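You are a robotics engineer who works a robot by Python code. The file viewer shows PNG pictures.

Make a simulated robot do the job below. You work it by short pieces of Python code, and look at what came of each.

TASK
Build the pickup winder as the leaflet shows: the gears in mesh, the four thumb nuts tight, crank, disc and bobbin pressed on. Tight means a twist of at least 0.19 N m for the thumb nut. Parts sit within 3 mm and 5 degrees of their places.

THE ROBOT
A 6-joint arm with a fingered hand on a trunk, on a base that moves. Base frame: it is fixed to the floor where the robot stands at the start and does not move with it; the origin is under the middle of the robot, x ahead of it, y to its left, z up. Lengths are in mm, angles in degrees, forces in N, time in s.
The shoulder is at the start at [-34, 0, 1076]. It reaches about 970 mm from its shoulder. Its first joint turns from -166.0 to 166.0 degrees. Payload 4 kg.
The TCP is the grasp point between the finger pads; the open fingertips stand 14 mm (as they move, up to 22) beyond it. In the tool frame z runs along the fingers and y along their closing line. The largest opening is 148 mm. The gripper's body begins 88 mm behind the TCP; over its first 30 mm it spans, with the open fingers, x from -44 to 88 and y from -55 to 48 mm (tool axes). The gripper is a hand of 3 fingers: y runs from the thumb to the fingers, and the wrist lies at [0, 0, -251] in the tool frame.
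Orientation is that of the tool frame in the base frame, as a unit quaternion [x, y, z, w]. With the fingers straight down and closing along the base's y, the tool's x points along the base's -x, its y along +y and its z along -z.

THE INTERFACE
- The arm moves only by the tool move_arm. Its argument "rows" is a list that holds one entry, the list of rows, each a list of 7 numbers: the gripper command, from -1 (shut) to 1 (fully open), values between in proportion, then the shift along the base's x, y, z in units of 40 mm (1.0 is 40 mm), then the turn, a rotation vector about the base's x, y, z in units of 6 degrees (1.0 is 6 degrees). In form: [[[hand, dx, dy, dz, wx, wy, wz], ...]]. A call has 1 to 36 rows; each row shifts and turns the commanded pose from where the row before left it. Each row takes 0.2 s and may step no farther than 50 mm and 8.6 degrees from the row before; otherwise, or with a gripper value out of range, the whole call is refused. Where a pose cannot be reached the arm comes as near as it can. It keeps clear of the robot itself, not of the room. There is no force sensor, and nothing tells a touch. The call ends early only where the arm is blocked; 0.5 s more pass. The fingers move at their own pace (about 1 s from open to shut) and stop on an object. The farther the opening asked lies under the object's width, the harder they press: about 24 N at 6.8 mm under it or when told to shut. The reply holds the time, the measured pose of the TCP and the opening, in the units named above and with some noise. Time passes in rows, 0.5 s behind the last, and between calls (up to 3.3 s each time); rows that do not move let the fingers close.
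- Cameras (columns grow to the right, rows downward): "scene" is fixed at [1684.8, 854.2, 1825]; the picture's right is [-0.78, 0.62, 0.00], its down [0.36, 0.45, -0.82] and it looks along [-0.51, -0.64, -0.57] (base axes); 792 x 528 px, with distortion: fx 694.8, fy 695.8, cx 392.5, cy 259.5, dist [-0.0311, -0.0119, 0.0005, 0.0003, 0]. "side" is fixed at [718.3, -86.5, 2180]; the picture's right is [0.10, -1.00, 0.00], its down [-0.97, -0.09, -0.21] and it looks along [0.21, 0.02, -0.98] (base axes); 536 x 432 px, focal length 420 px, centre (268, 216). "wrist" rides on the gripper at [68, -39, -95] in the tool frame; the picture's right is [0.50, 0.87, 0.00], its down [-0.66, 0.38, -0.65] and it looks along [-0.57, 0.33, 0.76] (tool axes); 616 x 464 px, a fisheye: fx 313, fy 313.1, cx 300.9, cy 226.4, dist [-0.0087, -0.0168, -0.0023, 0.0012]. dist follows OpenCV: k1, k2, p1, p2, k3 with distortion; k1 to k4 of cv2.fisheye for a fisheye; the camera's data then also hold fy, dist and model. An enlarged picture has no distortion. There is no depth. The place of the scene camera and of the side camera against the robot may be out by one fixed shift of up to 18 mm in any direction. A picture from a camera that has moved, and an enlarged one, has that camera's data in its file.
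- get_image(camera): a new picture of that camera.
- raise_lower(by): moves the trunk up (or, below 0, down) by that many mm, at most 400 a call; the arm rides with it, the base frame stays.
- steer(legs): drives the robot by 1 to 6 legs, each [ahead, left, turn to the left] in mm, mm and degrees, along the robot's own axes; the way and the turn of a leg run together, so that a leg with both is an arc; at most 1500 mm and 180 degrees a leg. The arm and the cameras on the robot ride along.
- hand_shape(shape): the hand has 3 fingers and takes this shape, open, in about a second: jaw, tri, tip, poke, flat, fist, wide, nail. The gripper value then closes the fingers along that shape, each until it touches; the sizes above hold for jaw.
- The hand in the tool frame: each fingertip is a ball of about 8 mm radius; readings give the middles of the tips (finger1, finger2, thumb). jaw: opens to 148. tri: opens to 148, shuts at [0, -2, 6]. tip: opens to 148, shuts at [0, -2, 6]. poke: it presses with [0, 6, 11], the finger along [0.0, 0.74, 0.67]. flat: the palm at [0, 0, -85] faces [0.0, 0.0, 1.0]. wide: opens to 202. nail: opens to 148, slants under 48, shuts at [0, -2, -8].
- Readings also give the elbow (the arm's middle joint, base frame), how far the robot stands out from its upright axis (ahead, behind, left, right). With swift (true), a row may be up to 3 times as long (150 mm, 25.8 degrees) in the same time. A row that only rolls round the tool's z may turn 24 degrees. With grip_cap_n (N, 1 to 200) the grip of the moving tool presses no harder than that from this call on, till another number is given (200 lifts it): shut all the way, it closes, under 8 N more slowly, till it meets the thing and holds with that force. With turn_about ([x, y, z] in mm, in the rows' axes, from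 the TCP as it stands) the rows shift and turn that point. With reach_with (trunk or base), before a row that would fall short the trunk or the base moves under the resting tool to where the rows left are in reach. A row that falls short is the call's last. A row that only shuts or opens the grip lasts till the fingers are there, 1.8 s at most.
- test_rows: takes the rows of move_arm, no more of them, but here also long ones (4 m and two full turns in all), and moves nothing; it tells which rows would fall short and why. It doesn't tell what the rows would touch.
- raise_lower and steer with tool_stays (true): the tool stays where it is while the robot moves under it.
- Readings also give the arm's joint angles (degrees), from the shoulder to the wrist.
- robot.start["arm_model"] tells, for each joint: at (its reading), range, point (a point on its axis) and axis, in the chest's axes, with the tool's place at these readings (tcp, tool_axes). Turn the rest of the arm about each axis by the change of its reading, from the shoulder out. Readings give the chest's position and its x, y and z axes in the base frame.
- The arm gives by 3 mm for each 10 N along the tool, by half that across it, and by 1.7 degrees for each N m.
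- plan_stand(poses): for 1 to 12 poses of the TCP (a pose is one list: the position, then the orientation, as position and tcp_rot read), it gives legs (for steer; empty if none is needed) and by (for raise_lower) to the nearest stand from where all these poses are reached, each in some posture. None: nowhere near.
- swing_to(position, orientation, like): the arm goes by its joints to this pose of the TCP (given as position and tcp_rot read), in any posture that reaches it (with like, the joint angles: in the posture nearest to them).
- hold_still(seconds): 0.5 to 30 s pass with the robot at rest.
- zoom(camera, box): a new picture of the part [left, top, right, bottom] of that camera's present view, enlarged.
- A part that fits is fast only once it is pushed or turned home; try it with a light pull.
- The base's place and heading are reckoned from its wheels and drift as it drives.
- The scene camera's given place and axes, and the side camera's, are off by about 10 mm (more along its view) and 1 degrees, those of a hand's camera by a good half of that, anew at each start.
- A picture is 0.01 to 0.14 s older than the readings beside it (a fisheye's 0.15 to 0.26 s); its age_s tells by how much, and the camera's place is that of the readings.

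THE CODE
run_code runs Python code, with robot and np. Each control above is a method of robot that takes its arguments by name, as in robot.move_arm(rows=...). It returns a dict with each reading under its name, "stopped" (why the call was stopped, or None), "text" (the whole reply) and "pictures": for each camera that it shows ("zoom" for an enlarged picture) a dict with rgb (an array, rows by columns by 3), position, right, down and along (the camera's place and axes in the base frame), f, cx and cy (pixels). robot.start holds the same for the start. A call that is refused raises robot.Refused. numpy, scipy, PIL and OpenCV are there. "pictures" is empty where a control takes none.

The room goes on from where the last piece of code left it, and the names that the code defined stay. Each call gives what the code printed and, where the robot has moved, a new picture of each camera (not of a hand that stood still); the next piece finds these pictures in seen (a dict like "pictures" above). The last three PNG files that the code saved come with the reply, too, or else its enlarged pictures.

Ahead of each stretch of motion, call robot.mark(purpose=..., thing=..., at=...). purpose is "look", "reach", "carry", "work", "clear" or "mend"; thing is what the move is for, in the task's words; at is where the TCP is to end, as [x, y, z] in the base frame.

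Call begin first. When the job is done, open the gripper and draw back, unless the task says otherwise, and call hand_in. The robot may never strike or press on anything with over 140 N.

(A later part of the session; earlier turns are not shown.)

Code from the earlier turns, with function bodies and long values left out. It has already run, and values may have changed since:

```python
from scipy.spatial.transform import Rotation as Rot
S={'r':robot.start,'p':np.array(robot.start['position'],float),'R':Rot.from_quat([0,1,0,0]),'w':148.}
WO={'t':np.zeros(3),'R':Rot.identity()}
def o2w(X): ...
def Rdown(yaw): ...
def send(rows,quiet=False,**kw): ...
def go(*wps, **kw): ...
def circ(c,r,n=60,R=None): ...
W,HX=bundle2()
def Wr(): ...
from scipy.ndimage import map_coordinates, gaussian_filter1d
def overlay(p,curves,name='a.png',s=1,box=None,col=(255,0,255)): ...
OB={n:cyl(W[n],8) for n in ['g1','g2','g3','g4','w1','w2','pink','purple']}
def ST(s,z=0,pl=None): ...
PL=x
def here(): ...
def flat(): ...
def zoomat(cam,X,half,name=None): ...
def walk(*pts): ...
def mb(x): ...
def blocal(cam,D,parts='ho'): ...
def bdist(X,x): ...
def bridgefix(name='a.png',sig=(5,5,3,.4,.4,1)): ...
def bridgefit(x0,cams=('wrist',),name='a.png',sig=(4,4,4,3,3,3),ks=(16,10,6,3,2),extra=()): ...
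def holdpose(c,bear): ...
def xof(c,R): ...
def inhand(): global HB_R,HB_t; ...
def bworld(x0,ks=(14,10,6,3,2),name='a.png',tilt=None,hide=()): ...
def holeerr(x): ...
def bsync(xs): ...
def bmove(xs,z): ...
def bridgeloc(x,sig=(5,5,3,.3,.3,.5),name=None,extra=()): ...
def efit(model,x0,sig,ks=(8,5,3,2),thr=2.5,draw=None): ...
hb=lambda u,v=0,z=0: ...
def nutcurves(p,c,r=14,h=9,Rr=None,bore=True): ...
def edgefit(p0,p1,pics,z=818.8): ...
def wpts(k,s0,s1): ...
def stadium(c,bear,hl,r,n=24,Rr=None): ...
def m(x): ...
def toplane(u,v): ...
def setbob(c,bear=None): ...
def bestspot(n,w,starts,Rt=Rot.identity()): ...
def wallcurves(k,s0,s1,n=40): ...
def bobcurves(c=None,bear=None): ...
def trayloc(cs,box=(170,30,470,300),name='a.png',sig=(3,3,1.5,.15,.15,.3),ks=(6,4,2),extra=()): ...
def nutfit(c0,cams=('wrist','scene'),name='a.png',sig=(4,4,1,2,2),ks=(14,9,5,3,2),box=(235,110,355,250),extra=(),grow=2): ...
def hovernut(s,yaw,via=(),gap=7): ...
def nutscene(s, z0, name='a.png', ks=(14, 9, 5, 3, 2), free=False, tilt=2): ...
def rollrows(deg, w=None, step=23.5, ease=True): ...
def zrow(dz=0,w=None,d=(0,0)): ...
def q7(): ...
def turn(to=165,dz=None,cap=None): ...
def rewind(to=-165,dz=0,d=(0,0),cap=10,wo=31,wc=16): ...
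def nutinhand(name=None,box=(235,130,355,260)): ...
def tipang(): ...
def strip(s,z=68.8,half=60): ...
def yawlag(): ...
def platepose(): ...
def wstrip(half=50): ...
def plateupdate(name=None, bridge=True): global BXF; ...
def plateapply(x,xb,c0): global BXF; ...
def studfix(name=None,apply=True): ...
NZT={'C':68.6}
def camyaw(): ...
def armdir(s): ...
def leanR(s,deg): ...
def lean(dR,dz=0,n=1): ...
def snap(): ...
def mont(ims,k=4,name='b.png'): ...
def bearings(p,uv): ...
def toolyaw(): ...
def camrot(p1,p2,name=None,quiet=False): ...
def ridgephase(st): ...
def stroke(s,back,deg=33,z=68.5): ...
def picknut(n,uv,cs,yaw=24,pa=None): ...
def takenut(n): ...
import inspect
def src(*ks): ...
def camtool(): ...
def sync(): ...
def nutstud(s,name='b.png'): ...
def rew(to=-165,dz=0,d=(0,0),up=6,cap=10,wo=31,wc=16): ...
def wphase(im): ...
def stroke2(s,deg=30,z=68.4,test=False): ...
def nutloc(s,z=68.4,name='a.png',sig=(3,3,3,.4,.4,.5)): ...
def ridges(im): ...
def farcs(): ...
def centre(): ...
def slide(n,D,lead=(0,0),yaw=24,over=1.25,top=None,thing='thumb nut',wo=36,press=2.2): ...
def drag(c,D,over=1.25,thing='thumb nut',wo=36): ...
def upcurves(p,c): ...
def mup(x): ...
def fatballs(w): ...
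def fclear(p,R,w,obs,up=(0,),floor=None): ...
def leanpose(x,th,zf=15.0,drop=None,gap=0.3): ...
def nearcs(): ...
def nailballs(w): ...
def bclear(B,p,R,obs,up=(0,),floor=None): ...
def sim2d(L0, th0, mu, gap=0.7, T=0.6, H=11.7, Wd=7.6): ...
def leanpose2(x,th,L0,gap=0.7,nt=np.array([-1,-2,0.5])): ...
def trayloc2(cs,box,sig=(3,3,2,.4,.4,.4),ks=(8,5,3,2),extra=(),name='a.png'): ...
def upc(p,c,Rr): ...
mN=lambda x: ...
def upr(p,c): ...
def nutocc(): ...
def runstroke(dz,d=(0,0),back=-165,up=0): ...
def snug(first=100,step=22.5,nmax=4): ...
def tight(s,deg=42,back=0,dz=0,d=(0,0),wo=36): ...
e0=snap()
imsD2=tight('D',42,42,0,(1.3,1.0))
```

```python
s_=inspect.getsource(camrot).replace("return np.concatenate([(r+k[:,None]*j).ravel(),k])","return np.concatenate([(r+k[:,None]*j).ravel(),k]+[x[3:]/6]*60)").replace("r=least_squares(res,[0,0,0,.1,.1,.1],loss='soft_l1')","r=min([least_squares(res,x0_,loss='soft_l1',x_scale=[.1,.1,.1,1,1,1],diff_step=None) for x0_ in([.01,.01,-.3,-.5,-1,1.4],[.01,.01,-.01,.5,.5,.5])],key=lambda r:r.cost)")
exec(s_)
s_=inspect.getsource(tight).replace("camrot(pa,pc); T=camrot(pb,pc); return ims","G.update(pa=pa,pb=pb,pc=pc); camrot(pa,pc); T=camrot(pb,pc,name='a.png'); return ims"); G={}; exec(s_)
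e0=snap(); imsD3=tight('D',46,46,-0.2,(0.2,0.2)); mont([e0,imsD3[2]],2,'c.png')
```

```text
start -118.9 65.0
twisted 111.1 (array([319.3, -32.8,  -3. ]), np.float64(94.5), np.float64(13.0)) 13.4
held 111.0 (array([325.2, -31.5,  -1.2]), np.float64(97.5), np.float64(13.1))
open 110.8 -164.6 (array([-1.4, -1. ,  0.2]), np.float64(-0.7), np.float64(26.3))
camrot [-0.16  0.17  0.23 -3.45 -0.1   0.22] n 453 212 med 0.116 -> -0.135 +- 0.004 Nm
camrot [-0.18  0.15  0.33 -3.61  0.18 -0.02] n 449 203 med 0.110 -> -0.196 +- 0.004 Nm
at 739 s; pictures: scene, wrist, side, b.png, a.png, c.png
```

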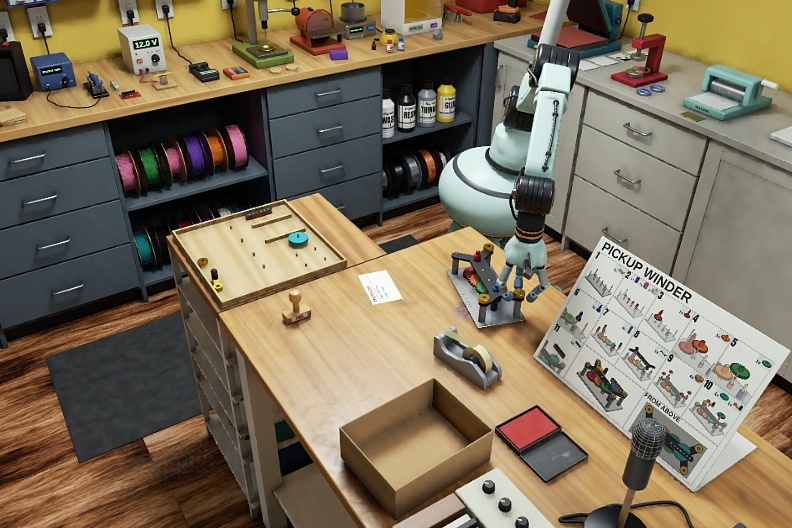

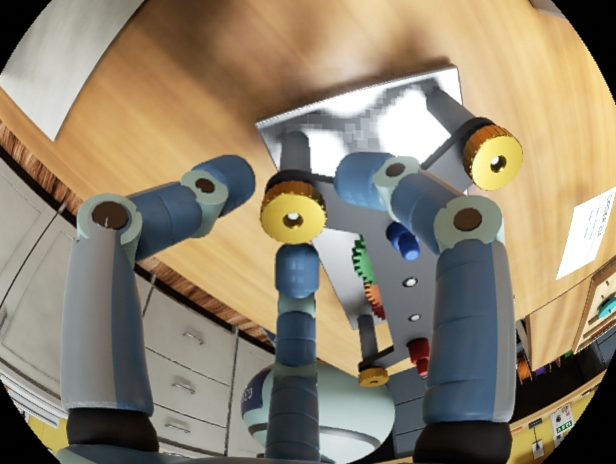

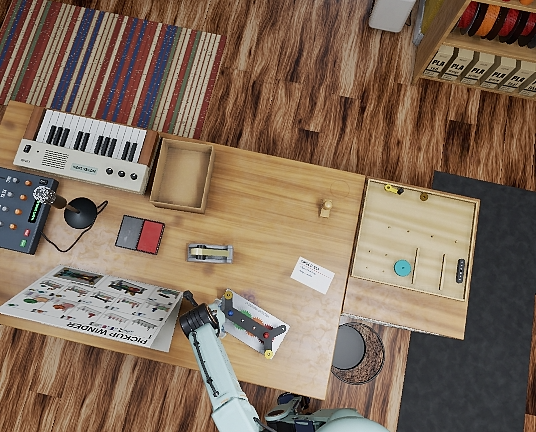

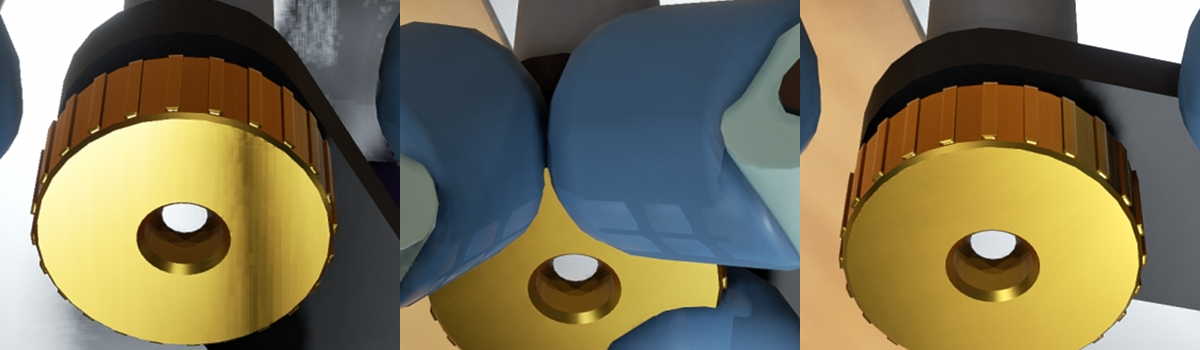

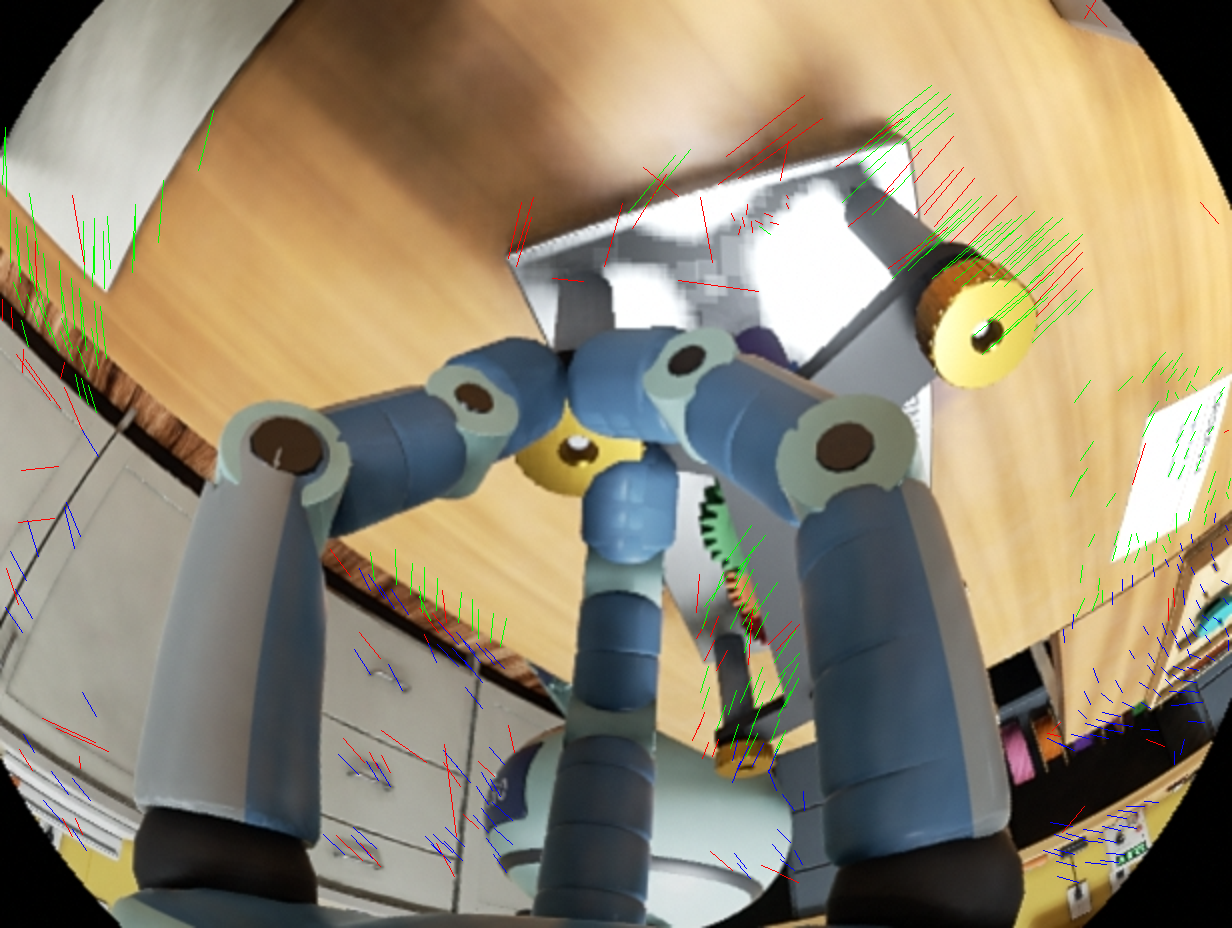

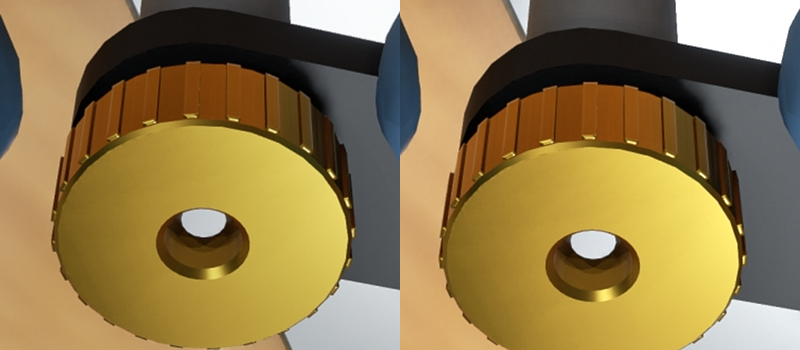

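```python
u=plateupdate(); 
NUTON='CBD'; NZT['D']=68.3
plateapply(u[1],u[1],u[2]); x=studfix('a.png'); print(PL[:3]); z=nutscene('D',68.3,'b.png'); e=nutloc('D',68.3,None)
```

```text
plate [-0.12  1.17  0.18] inl 155/264 med 0.60 bridge [-0.24  0.22  0.04] inl 484/526 med 0.27
studs [-0.04 -0.17  0.06] inl 299/564 med 0.71
[660.49 -51.11  65.04]
nut D top 68.31 [-0.08  0.07] [ 0.  -0.1] inl 118/158 med 0.45
in hand [-0.97 -0.04  3.26] inl 18/150 med 0.73
corr [-0.64  1.62 -0.47  0.    0.    0.  ] res [[-0.0, -0.0]]
reloc [ 3.34  0.53  1.42  0.16  0.11 -0.06] inl 255/371 med 0.35 | WO rot [ 0.16  0.12 -0.52] tcp world [665.36  57.02 884.51] odom [653.5, 65.5, 882.3]
hand axis - stud [ 1.06  0.77 69.98]
at 739 s; pictures: a.png, b.png
```

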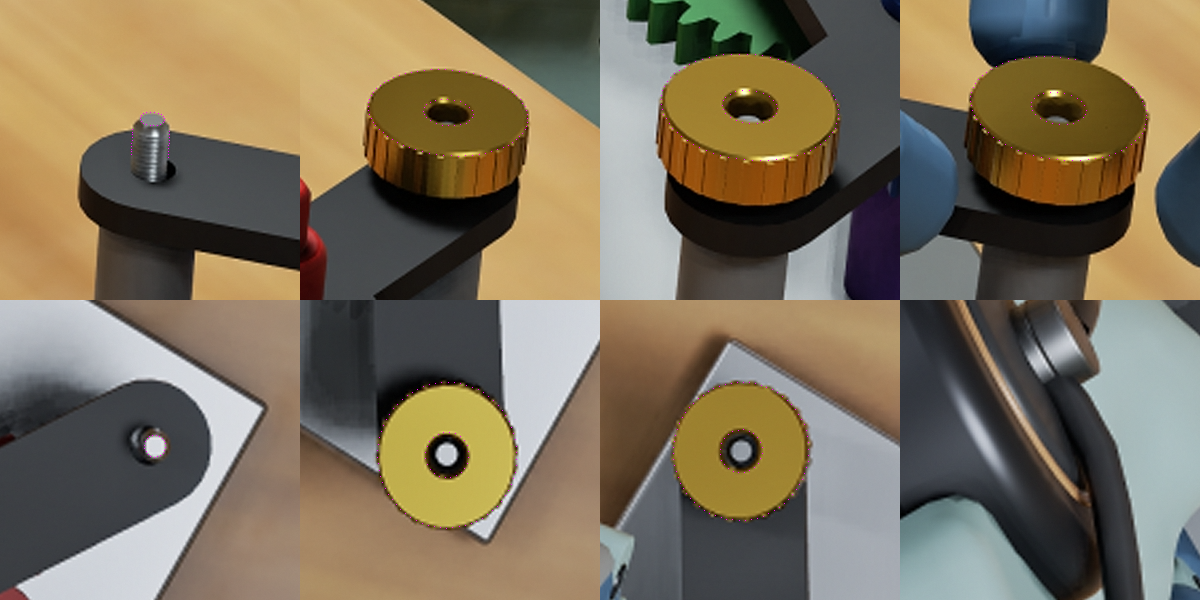

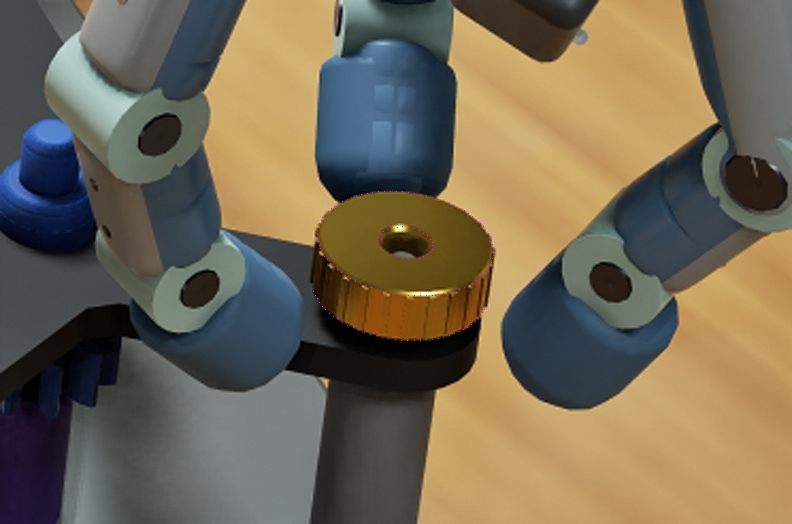

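```python
def tight2(s,deg=48,back=0,dz=0,d=(0,0),cap=15,wo=35,n=5):
    if back or dz or any(d): go(dict(d=[d[0],d[1],dz],R=Rot.from_euler('z',back,degrees=True)*WO['R']*S['R'],n=max(1,int(np.ceil(back/8)))),dict(n=2),quiet=True)
    ims=[snap()]; print('start',round(toolyaw(),1),q7())
    r=send(zrow(0,12),quiet=True,grip_cap_n=cap); print('gripped',q7(),tipang(),r['width'])
    r=send(rollrows(deg/n,ease=False)*n+zrow(0)+zrow(0),quiet=True); print('twisted',q7(),tipang(),r['width']); pa=Wr(); ims.append(snap())
    r=send(zrow(0),quiet=True); print('held',q7(),tipang()); ims.append(snap()); pb=Wr()
    r=send(zrow(0,wo)*3,quiet=True); print('open',q7(),round(toolyaw(),1),tipang()); pc=Wr(); ims.append(snap()); mont(ims,4)
    G.update(pa=pa,pb=pb,pc=pc); camrot(pa,pc); T=camrot(pb,pc); return ims
e0=snap(); ims=tight2('D',46,46,0.3,(-0.6,-0.4)); mont([e0,ims[-1]],2,'c.png')
```

```text
start -118.6 64.8
gripped 65.0 (array([ 1.5, -1.5,  1.4]), np.float64(0.4), np.float64(15.8)) 18.0
twisted 110.6 (array([ -8.5, -21.8,   1.4]), np.float64(-9.6), np.float64(14.9)) 16.6
held 110.6 (array([ -5.9, -21.8,   1.4]), np.float64(-8.8), np.float64(15.3))
open 110.7 -164.5 (array([-1.3, -0.5, -0.5]), np.float64(-0.7), np.float64(25.1))
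camrot [-0.12  0.16  0.   -3.69  0.1  -0.05] n 474 224 med 0.105 -> -0.003 +- 0.003 Nm
camrot [-0.1   0.19 -0.08 -3.73 -0.04 -0.2 ] n 441 205 med 0.133 -> 0.045 +- 0.003 Nm
at 745 s; pictures: scene, wrist, side, b.png, c.png
```

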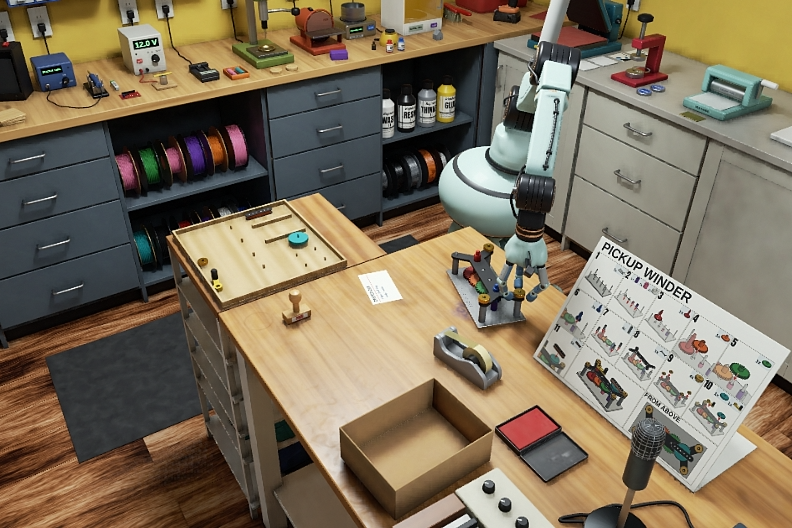

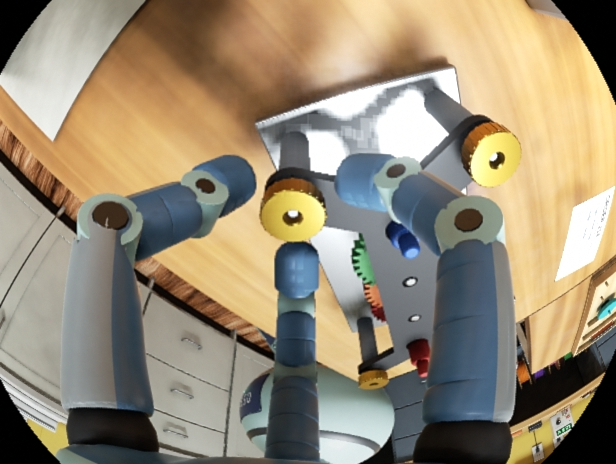

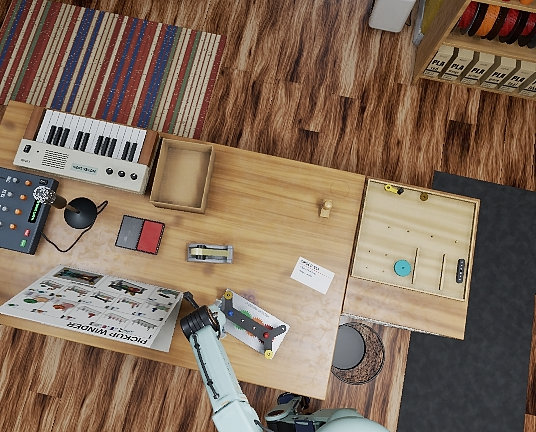

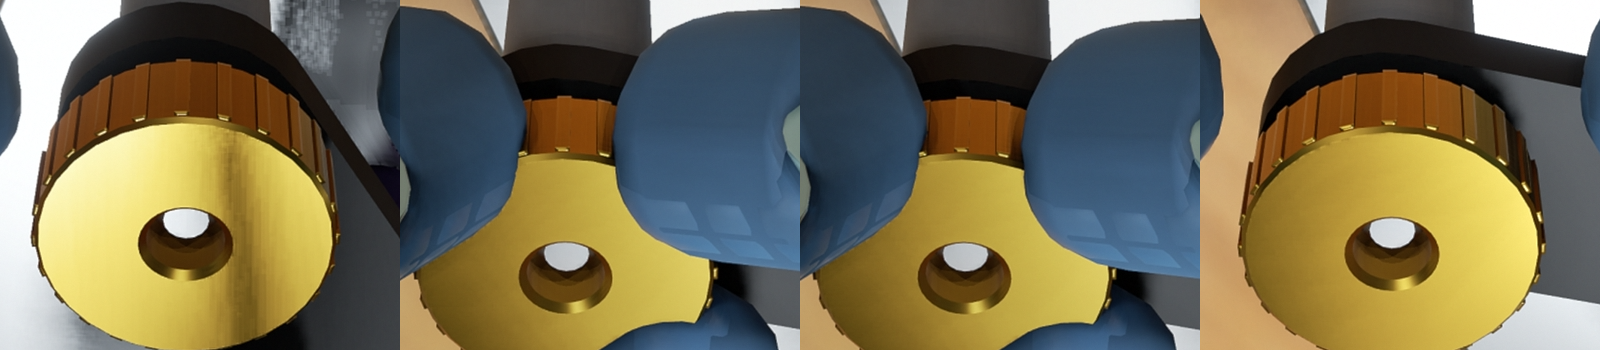

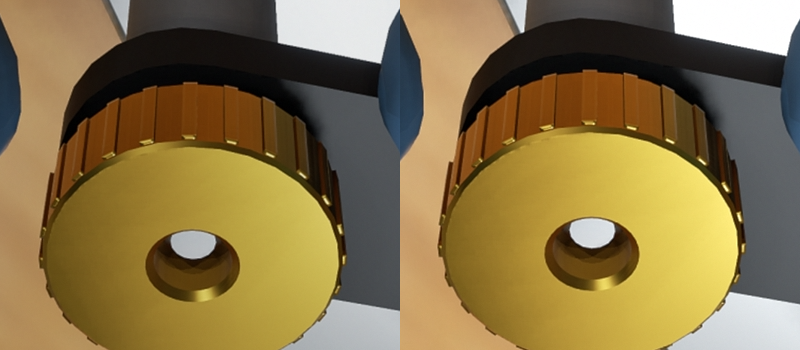

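```python
e0=snap(); ims=tight2('D',30,30,0.0,(-1.5,-0.2),cap=200,n=4); mont([e0,ims[-1]],2,'c.png')
```

```text
start -134.6 80.4
gripped 80.6 (array([ 0.3, -2.1,  1. ]), np.float64(-0.3), np.float64(17.6)) 21.4
twisted 110.5 (array([-16.5, -14.3,   1. ]), np.float64(-9.9), np.float64(16.8)) 20.9
held 110.4 (array([-11.5, -11.6,   1. ]), np.float64(-7.3), np.float64(17.4))
open 110.8 -164.7 (array([-0.4,  0.6, -2.3]), np.float64(-0.7), np.float64(25.4))
camrot [-0.07 -0.06 -0.24  1.4  -1.2   1.48] n 503 209 med 0.129 -> 0.139 +- 0.002 Nm
camrot [-0.07 -0.02 -0.35  1.07 -1.33  1.21] n 509 215 med 0.119 -> 0.203 +- 0.002 Nm
at 752 s; pictures: scene, wrist, side, b.png, c.png
```

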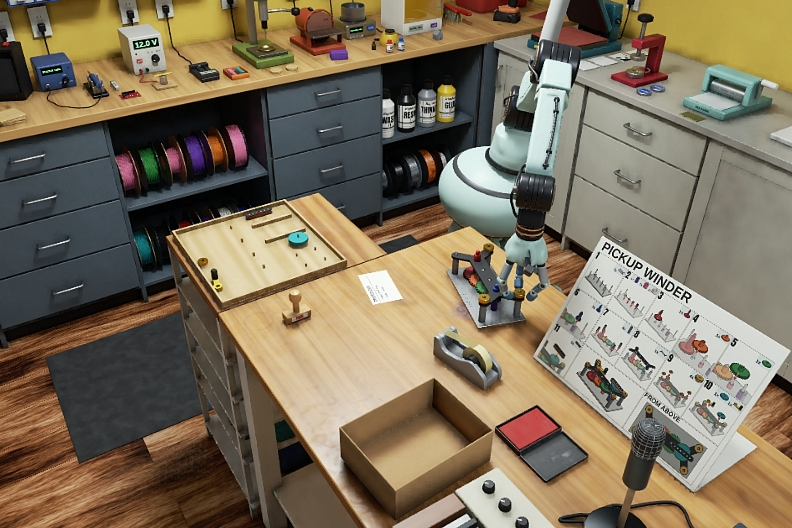

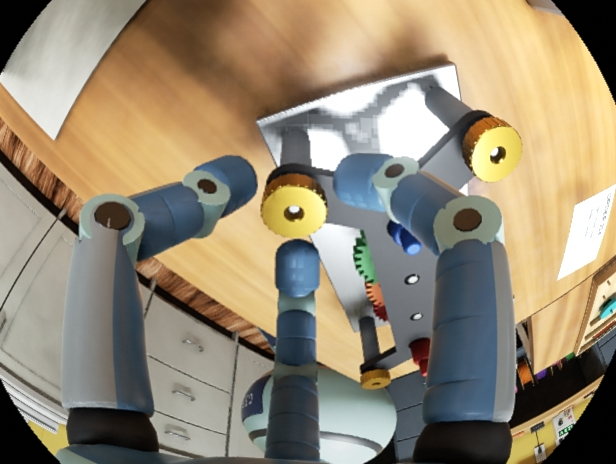

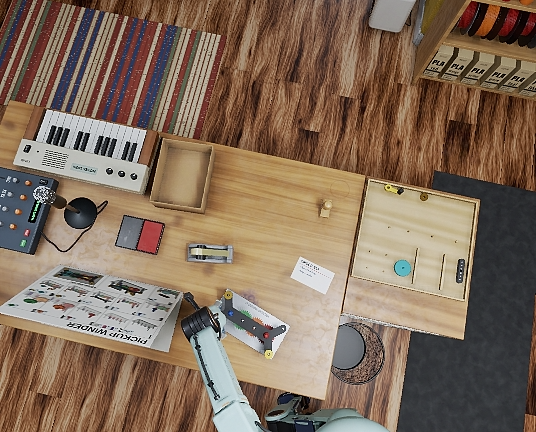

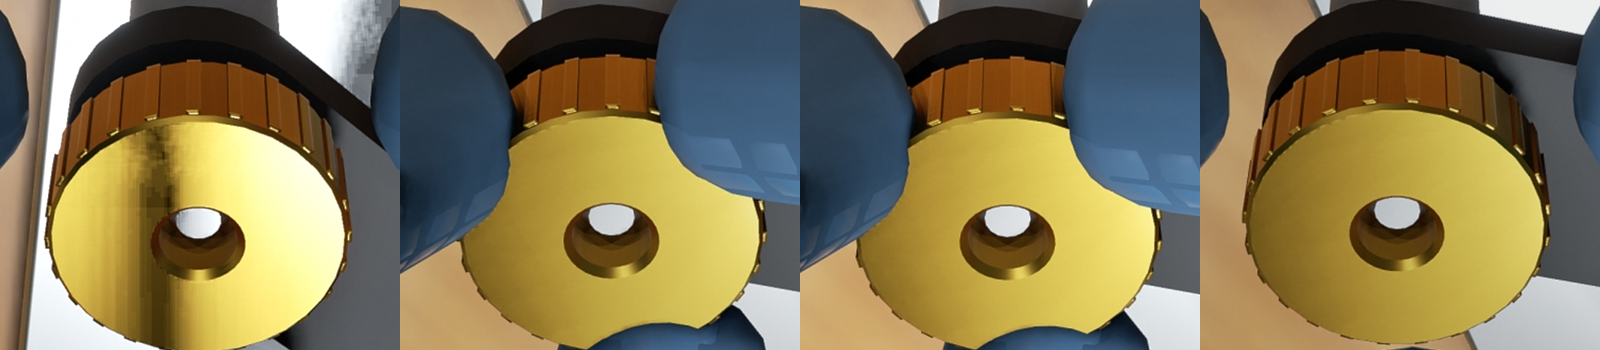

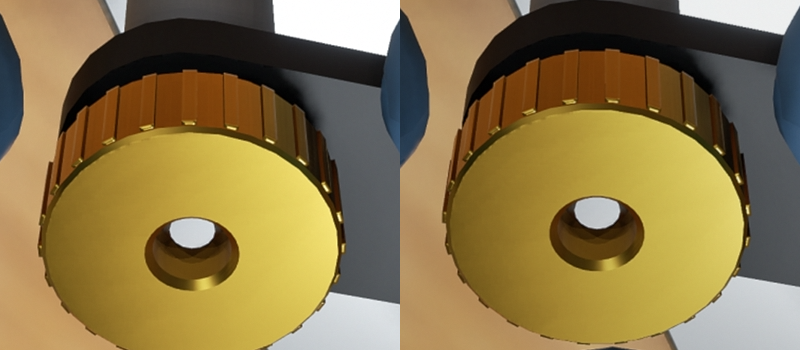

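```python
def knurl(im):
    # ridge angle against the hand camera (deg, mod 15), from the dark lines of the knurl and the bore's place
    f=im.astype(float); g=f.sum(2); sat=(f[...,0]-f[...,2])/(f[...,0]+1)
    from scipy.ndimage import label,center_of_mass,median_filter
    m=(sat<0.2)&(g>300); m[:170]=0; m[300:]=0; m[:,:140]=0; m[:,260:]=0; l,n=label(m)
    if n==0: return np.nan,0,0
    k=np.argmax(np.bincount(l.ravel())[1:])+1; v,u=center_of_mass(l==k)
    a=np.linspace(-21,14,141); xs=u+156*np.sin(np.radians(a)); off=(xs-u)**2/420.
    prof=np.mean([map_coordinates(np.log(g+30),[v+y+off,xs],order=1) for y in range(-150,-122,2)],0)
    d=np.clip(median_filter(prof,9)-prof,0,None); zc=(d**2*np.exp(2j*np.pi*a/15)).sum(); return round(np.angle(zc)/2/np.pi*15,1),round(u),round(v)
def tight3(s,first=24,inc=2.0,k=6,back=0,dz=0,d=(0,0),cap=200,wo=35):
    if back or dz or any(d): go(dict(d=[d[0],d[1],dz],R=Rot.from_euler('z',back,degrees=True)*WO['R']*S['R'],n=max(1,int(np.ceil(back/8)))),dict(n=2),quiet=True)
    ims=[snap()]; q0=q7(); print('start',round(toolyaw(),1),q0,knurl(ims[0]))
    r=send(zrow(0,10),quiet=True,grip_cap_n=cap); print('gripped',q7(),tipang(),r['width']); tot=0; rec=[]
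    for i in range(k+1):
        dg=first if i==0 else inc; tot+=dg
        r=send((rollrows(dg/3,ease=False)*3+zrow(0) if i==0 else rollrows(dg,ease=False) if dg else [])+zrow(0),quiet=True); ims.append(snap()); rec.append((tot,Wr(),q7())); kn=knurl(ims[-1])
        print('t',r['time_s'],'cmd',tot,'q7 lag %.1f'%(q0+tot-q7()),tipang(),r['width'],'knurl',kn,'nut %.1f'%((kn[0]+q7()-q0)%15))
        if min(tipang()[0][:2])<-27 or max(tipang()[0][:2])>100: break
    r=send(zrow(0,wo)*3,quiet=True); pc=Wr(); ims.append(snap()); kn=knurl(ims[-1]); print('open','q7 lag %.1f'%(q0+tot-q7()),tipang(),kn,'nut %.1f'%((kn[0]+q7()-q0)%15)); mont(ims,5)
    G.update(rec=rec,pc=pc)
    for t_,p_,q_ in rec: print(t_,'gauge %.3f'%(camrot(p_,pc,quiet=True)-(tot-t_)/1.7) if tot-t_<4.5 else '')
    return ims
ims=tight3('D',24,1.5,5,back=31.5,d=(0.3,0.3),dz=0)
```

```text
start -133.2 78.3 (np.float64(-6.1), 202, 216)
gripped 78.4 (array([-4.3, -2.6, -0.4]), np.float64(-2.4), np.float64(15.7)) 22.8
t 756.0 cmd 24 q7 lag 0.1 (array([-16.9, -17.5,  -1.2]), np.float64(-11.8), np.float64(15.4)) 22.9 knurl (np.float64(1.2), 201, 233) nut 10.1
t 756.9 cmd 25.5 q7 lag 0.6 (array([30.7, -9.4,  0.7]), np.float64(7.3), np.float64(15.8)) 22.1 knurl (np.float64(-0.2), 197, 234) nut 9.7
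t 757.8 cmd 27.0 q7 lag 0.1 (array([18.2, 37.3, -2.7]), np.float64(17.6), np.float64(9.9)) 10.6 knurl (np.float64(7.4), 141, 238) nut 4.3
t 758.7 cmd 28.5 q7 lag -0.4 (array([ -7.6, -24.1,  -3.3]), np.float64(-11.6), np.float64(12.5)) 10.6 knurl (np.float64(-2.6), 230, 266) nut 11.3
t 759.6 cmd 30.0 q7 lag -0.5 (array([ -3.7, -14.7,  -0.4]), np.float64(-6.3), np.float64(12.2)) 8.9 knurl (np.float64(-0.2), 238, 245) nut 0.3
t 760.5 cmd 31.5 q7 lag -0.5 (array([-8.4, 13.6, -0.4]), np.float64(1.6), np.float64(11.7)) 8.2 knurl (np.float64(4.3), 241, 228) nut 6.3
open q7 lag -0.4 (array([2. , 0.9, 0. ]), np.float64(1.0), np.float64(25.4)) (np.float64(-2.5), 224, 197) nut 14.4
24 
25.5 
27.0 
28.5 gauge 0.110
30.0 gauge 0.028
31.5 gauge -0.002
at 762 s; pictures: scene, wrist, side, b.png
```

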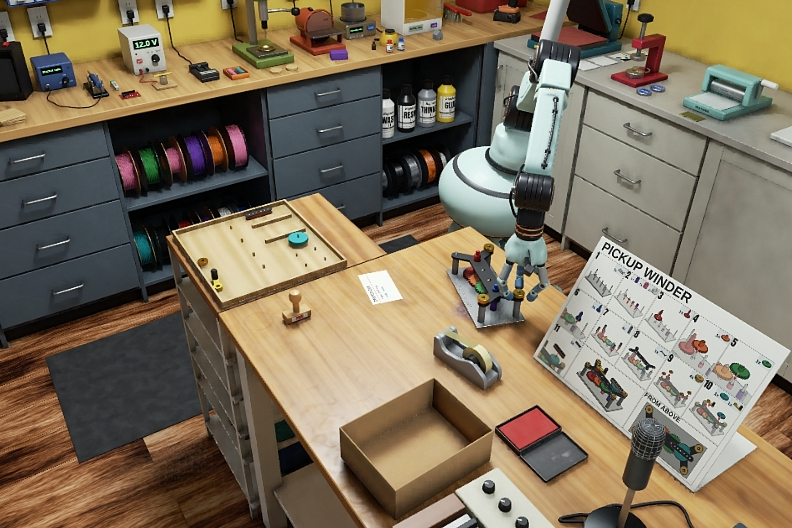

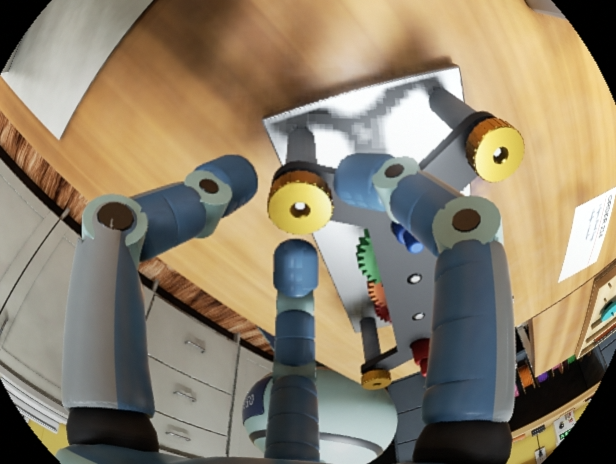

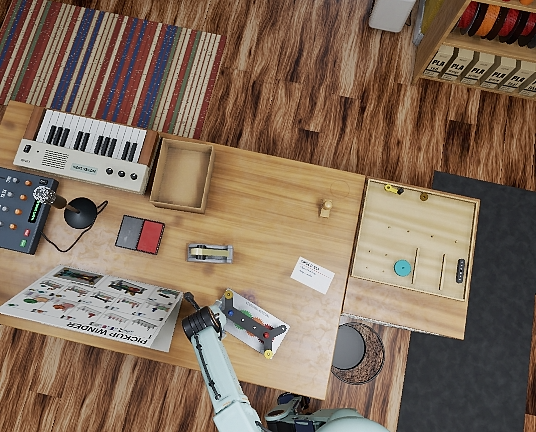

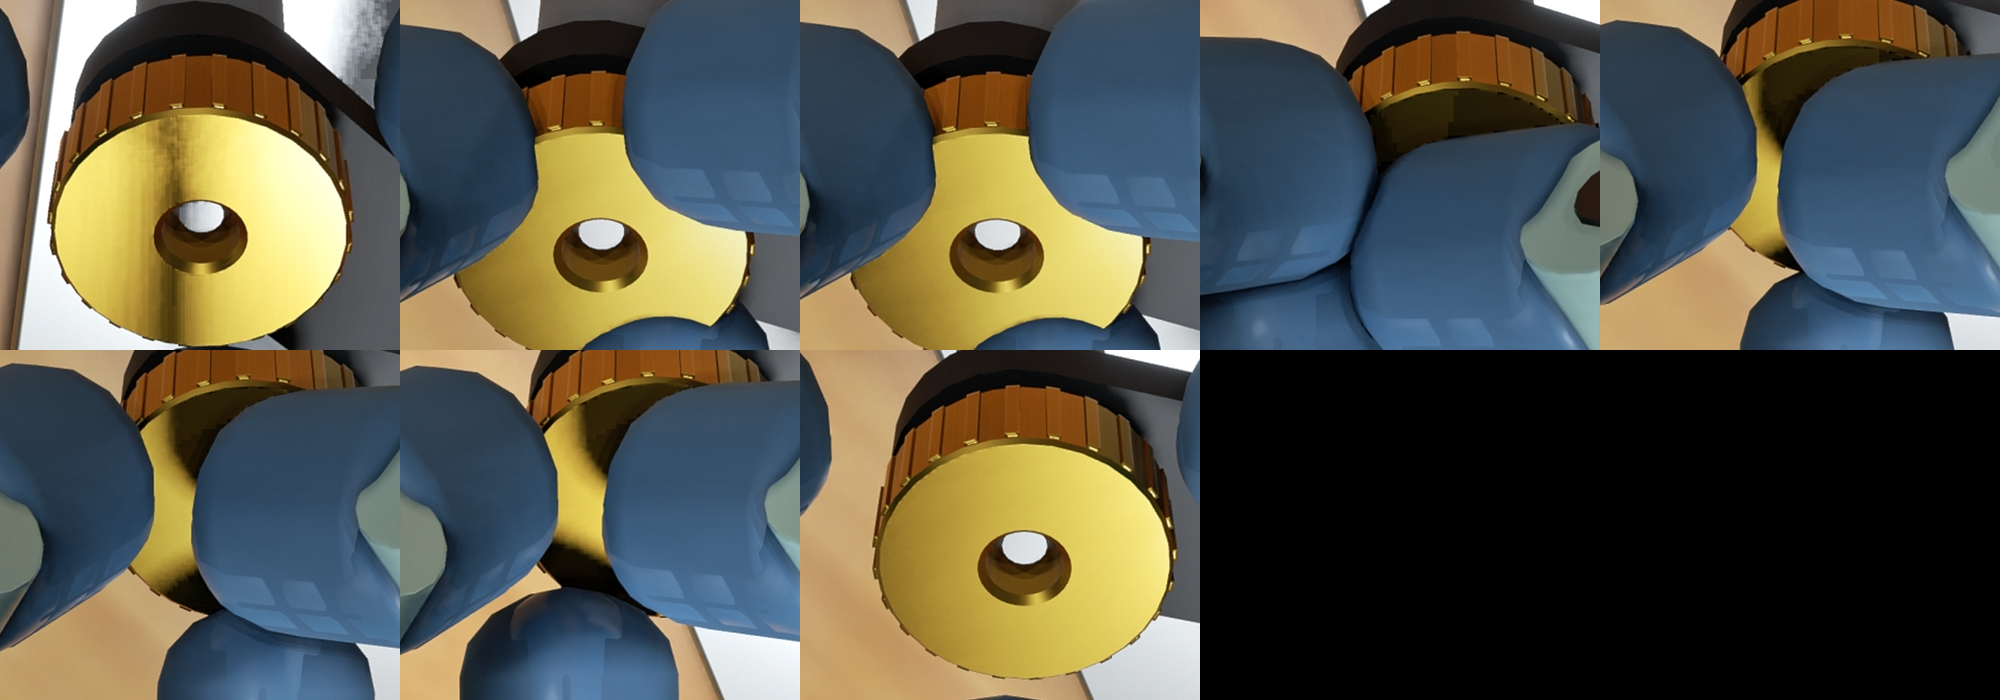

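```python
rec=G['rec']; acc=camrot(rec[-1][1],G['pc'],quiet=True); out=[(rec[-1][0],round(acc,3))]
for i in range(len(rec)-2,-1,-1):
    acc+=camrot(rec[i][1],rec[i+1][1])-(rec[i+1][0]-rec[i][0])/1.7; out.append((rec[i][0],round(acc,3)))
print(out[::-1])
u=plateupdate(); plateapply(u[1],u[1],u[2]); x=studfix('a.png'); print(PL[:3]); z=nutscene('D',68.3,'b.png'); e=nutloc('D',68.3,None)
```

```text
camrot [ 0.07 -0.02 -1.61  1.09 -0.94  1.04] n 456 168 med 0.161 -> 0.946 +- 0.002 Nm
camrot [ 0.17 -0.62 -1.66  0.15 -1.77  2.35] n 478 160 med 0.149 -> 0.977 +- 0.002 Nm
camrot [-0.31  0.34 -1.6   1.74 -4.16  2.4 ] n 440 179 med 0.161 -> 0.941 +- 0.003 Nm
camrot [ 0.8  -0.18 -1.68 -2.48  0.42  9.13] n 329 131 med 0.200 -> 0.986 +- 0.006 Nm
camrot [-0.   -0.02 -0.99  1.68 -1.07  0.19] n 519 195 med 0.127 -> 0.585 +- 0.003 Nm
[(24, np.float64(0.021)), (25.5, np.float64(0.319)), (27.0, np.float64(0.215)), (28.5, np.float64(0.157)), (30.0, np.float64(0.062)), (31.5, np.float64(-0.002))]
plate [ 1.07  0.97 -0.42] inl 161/262 med 0.57 bridge [ 0.93 -0.14 -0.51] inl 471/499 med 0.27
studs [-0.01  0.02  0.02] inl 303/556 med 0.68
[661.41 -51.23  64.56]
nut D top 68.30 [-0.09  0.08] [-0.1 -0.2] inl 97/138 med 0.54
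in hand [-0.14 -0.    6.34] inl 93/150 med 0.51
corr [ 2.01  0.13 -0.99 -0.   -0.   -0.  ] res [[0.0, -0.0]]
reloc [ 0.9   0.79  2.1   0.14  0.54 -0.07] inl 272/367 med 0.36 | WO rot [ 0.14  0.54 -0.53] tcp world [663.06  55.01 884.58] odom [651.0, 64.7, 882.2]
hand axis - stud [-2.75  0.33 72.65]
at 762 s; pictures: a.png, b.png
```

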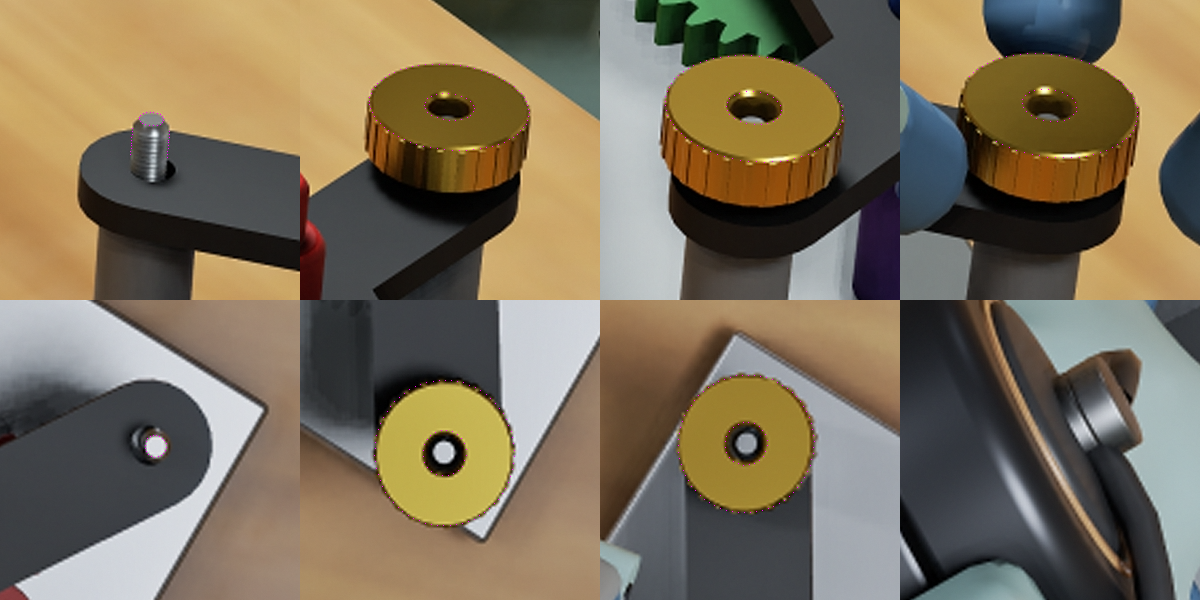

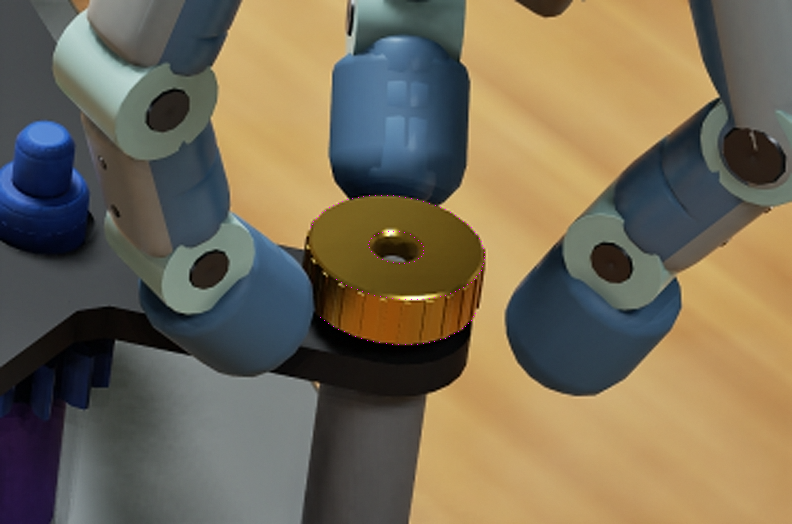

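```python
robot.mark(purpose='clear',thing='thumb nut',at=[float(v) for v in ST('D',133)])
h0=here(); ST1=(585,-1005)
go(dict(d=[0,0,30],w=50,n=2),dict(p=[700,35,945],yaw=-145,w=50),quiet=True)
robot.mark(purpose='reach',thing='thumb nut',at=[float(v) for v in W['n1']+[0,0,15]])
r=send(rollrows(-(24+145),w=0),quiet=True,grip_cap_n=8); print(r['joint angles'],toolyaw())
r=walk((110,-560),(390,-995),ST1)
print(here(),toolyaw())
def farcs(): return wallcurves('wF',-OB['wF'][3]+3,OB['wF'][3]-3,90)+wallcurves('wR',-OB['wR'][3]+3,OB['wR'][3]-3,90)+[circ(W[k],13,40) for k in('n1',) if k in OB]+[circ(np.array([885.4,-528.5,824]),27,50)]
pr=Wr(); overlay(pr,farcs()+[circ(W['knob'],6,20)],'a.png',2)
```

```text
[75.2, 41.9, 0.0, 72.0, 9.9, 62.8, -81.3] 23.913954538005193
t 773.2 pos [1075.0, -619.0, 945.3] cmd [1075.  -619.   945.3] rot err [0. 0. 0.] yaw 24.24 w 0.0 stopped None
  tips [[5.3, 2.9, 6.7], [-5.9, 3.0, 6.9], [-0.2, -7.6, 5.7]] q [75.1, 41.9, 0.0, 72.1, 9.9, 62.8, -81.0] base [579.7, -980.7, 112.7]
  chest [605.5, -1039.0, 1081.4] out [260.0, 301.0, 358.0, 644.0]
base (array([ 580.41, -990.7 ]), np.float64(112.23686551751695))
[1078.62 -633.02  946.57] 23.7777716896127
at 773 s; pictures: scene, wrist, side, a.png
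```

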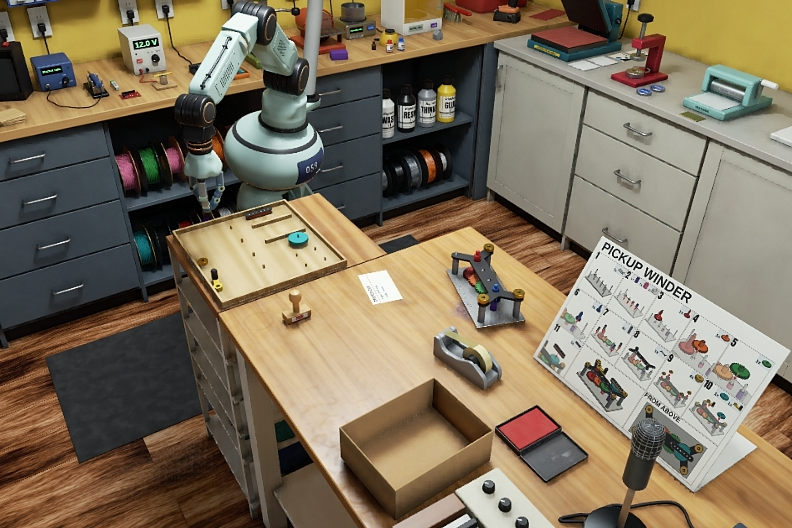

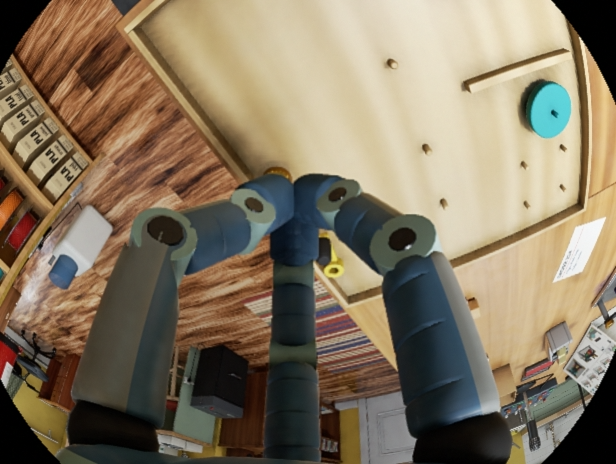

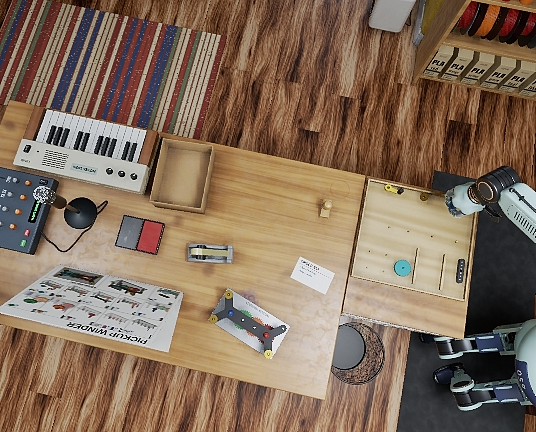

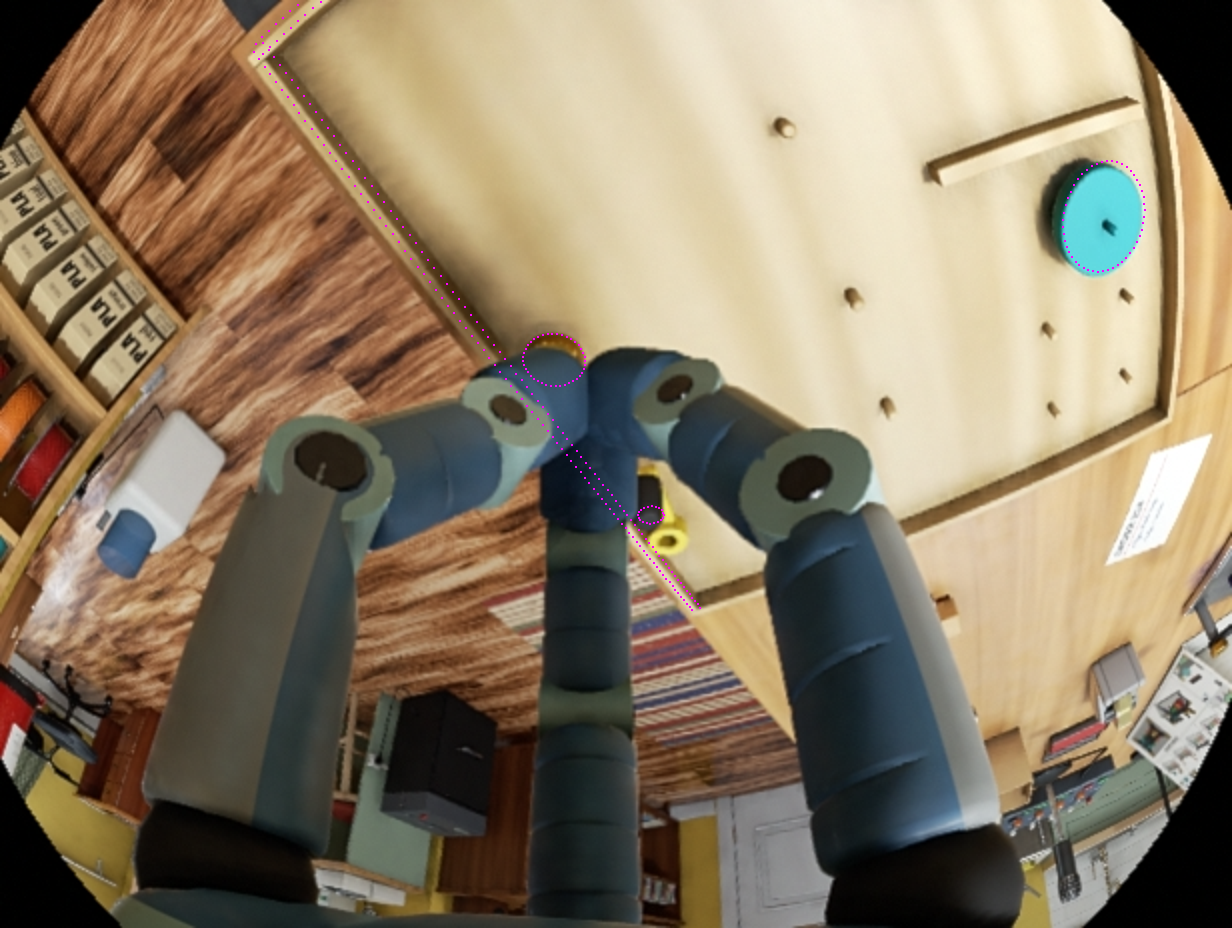

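```python
trayloc2(farcs(),(100,0,400,300),sig=(4,4,2,.3,.3,.4),ks=(10,6,3,2),name=None); flat(); print(centre()-W['n1'])
print(fclear(W['n1']+[-17,2,1.9],Rdown(24),36,{k:o for k,o in OB.items() if k!='n1'},up=(0,5)),fclear(W['n1']+[0,0,14],Rdown(24),0,{k:o for k,o in OB.items() if k!='n1'},up=(0,5)))
c,D=slide('n1',(-17,2))
trayloc2(farcs()[:4]+farcs()[5:],(170,30,470,300),sig=(2,2,2,.3,.3,.3),name=None); flat(); print(centre()-c)
zoomat('scene',c,14,'b.png')
```

```text
reloc [ 0.24  0.06  2.41 -0.81  0.08  0.58] inl 222/322 med 0.50 | WO rot [-0.81  0.07  0.11] tcp world [1078.85 -632.95  948.98] odom [1075.0, -619.0, 945.3]
[-54.34 -38.41 129.03]
{'wF': 4.3, 'knob': 24.7, 'peg2': 64.1, 'crankhub': 64.9} {'wF': 3.5, 'knob': 38.5, 'crankhub': 76.3, 'peg2': 88.2}
press [ 1.06 -0.42 18.44] [-1.32  0.6   4.63]
reloc [ 2.19 -0.25 -0.55  0.13  0.01 -0.31] inl 76/144 med 0.66 | WO rot [ 0.13  0.01 -0.19] tcp world [1134.07 -594.2   837.24] odom [1128.1, -580.1, 834.1]
[ 3.25 -0.69 17.9 ]
at 775 s; pictures: scene, wrist, side, b.png
```

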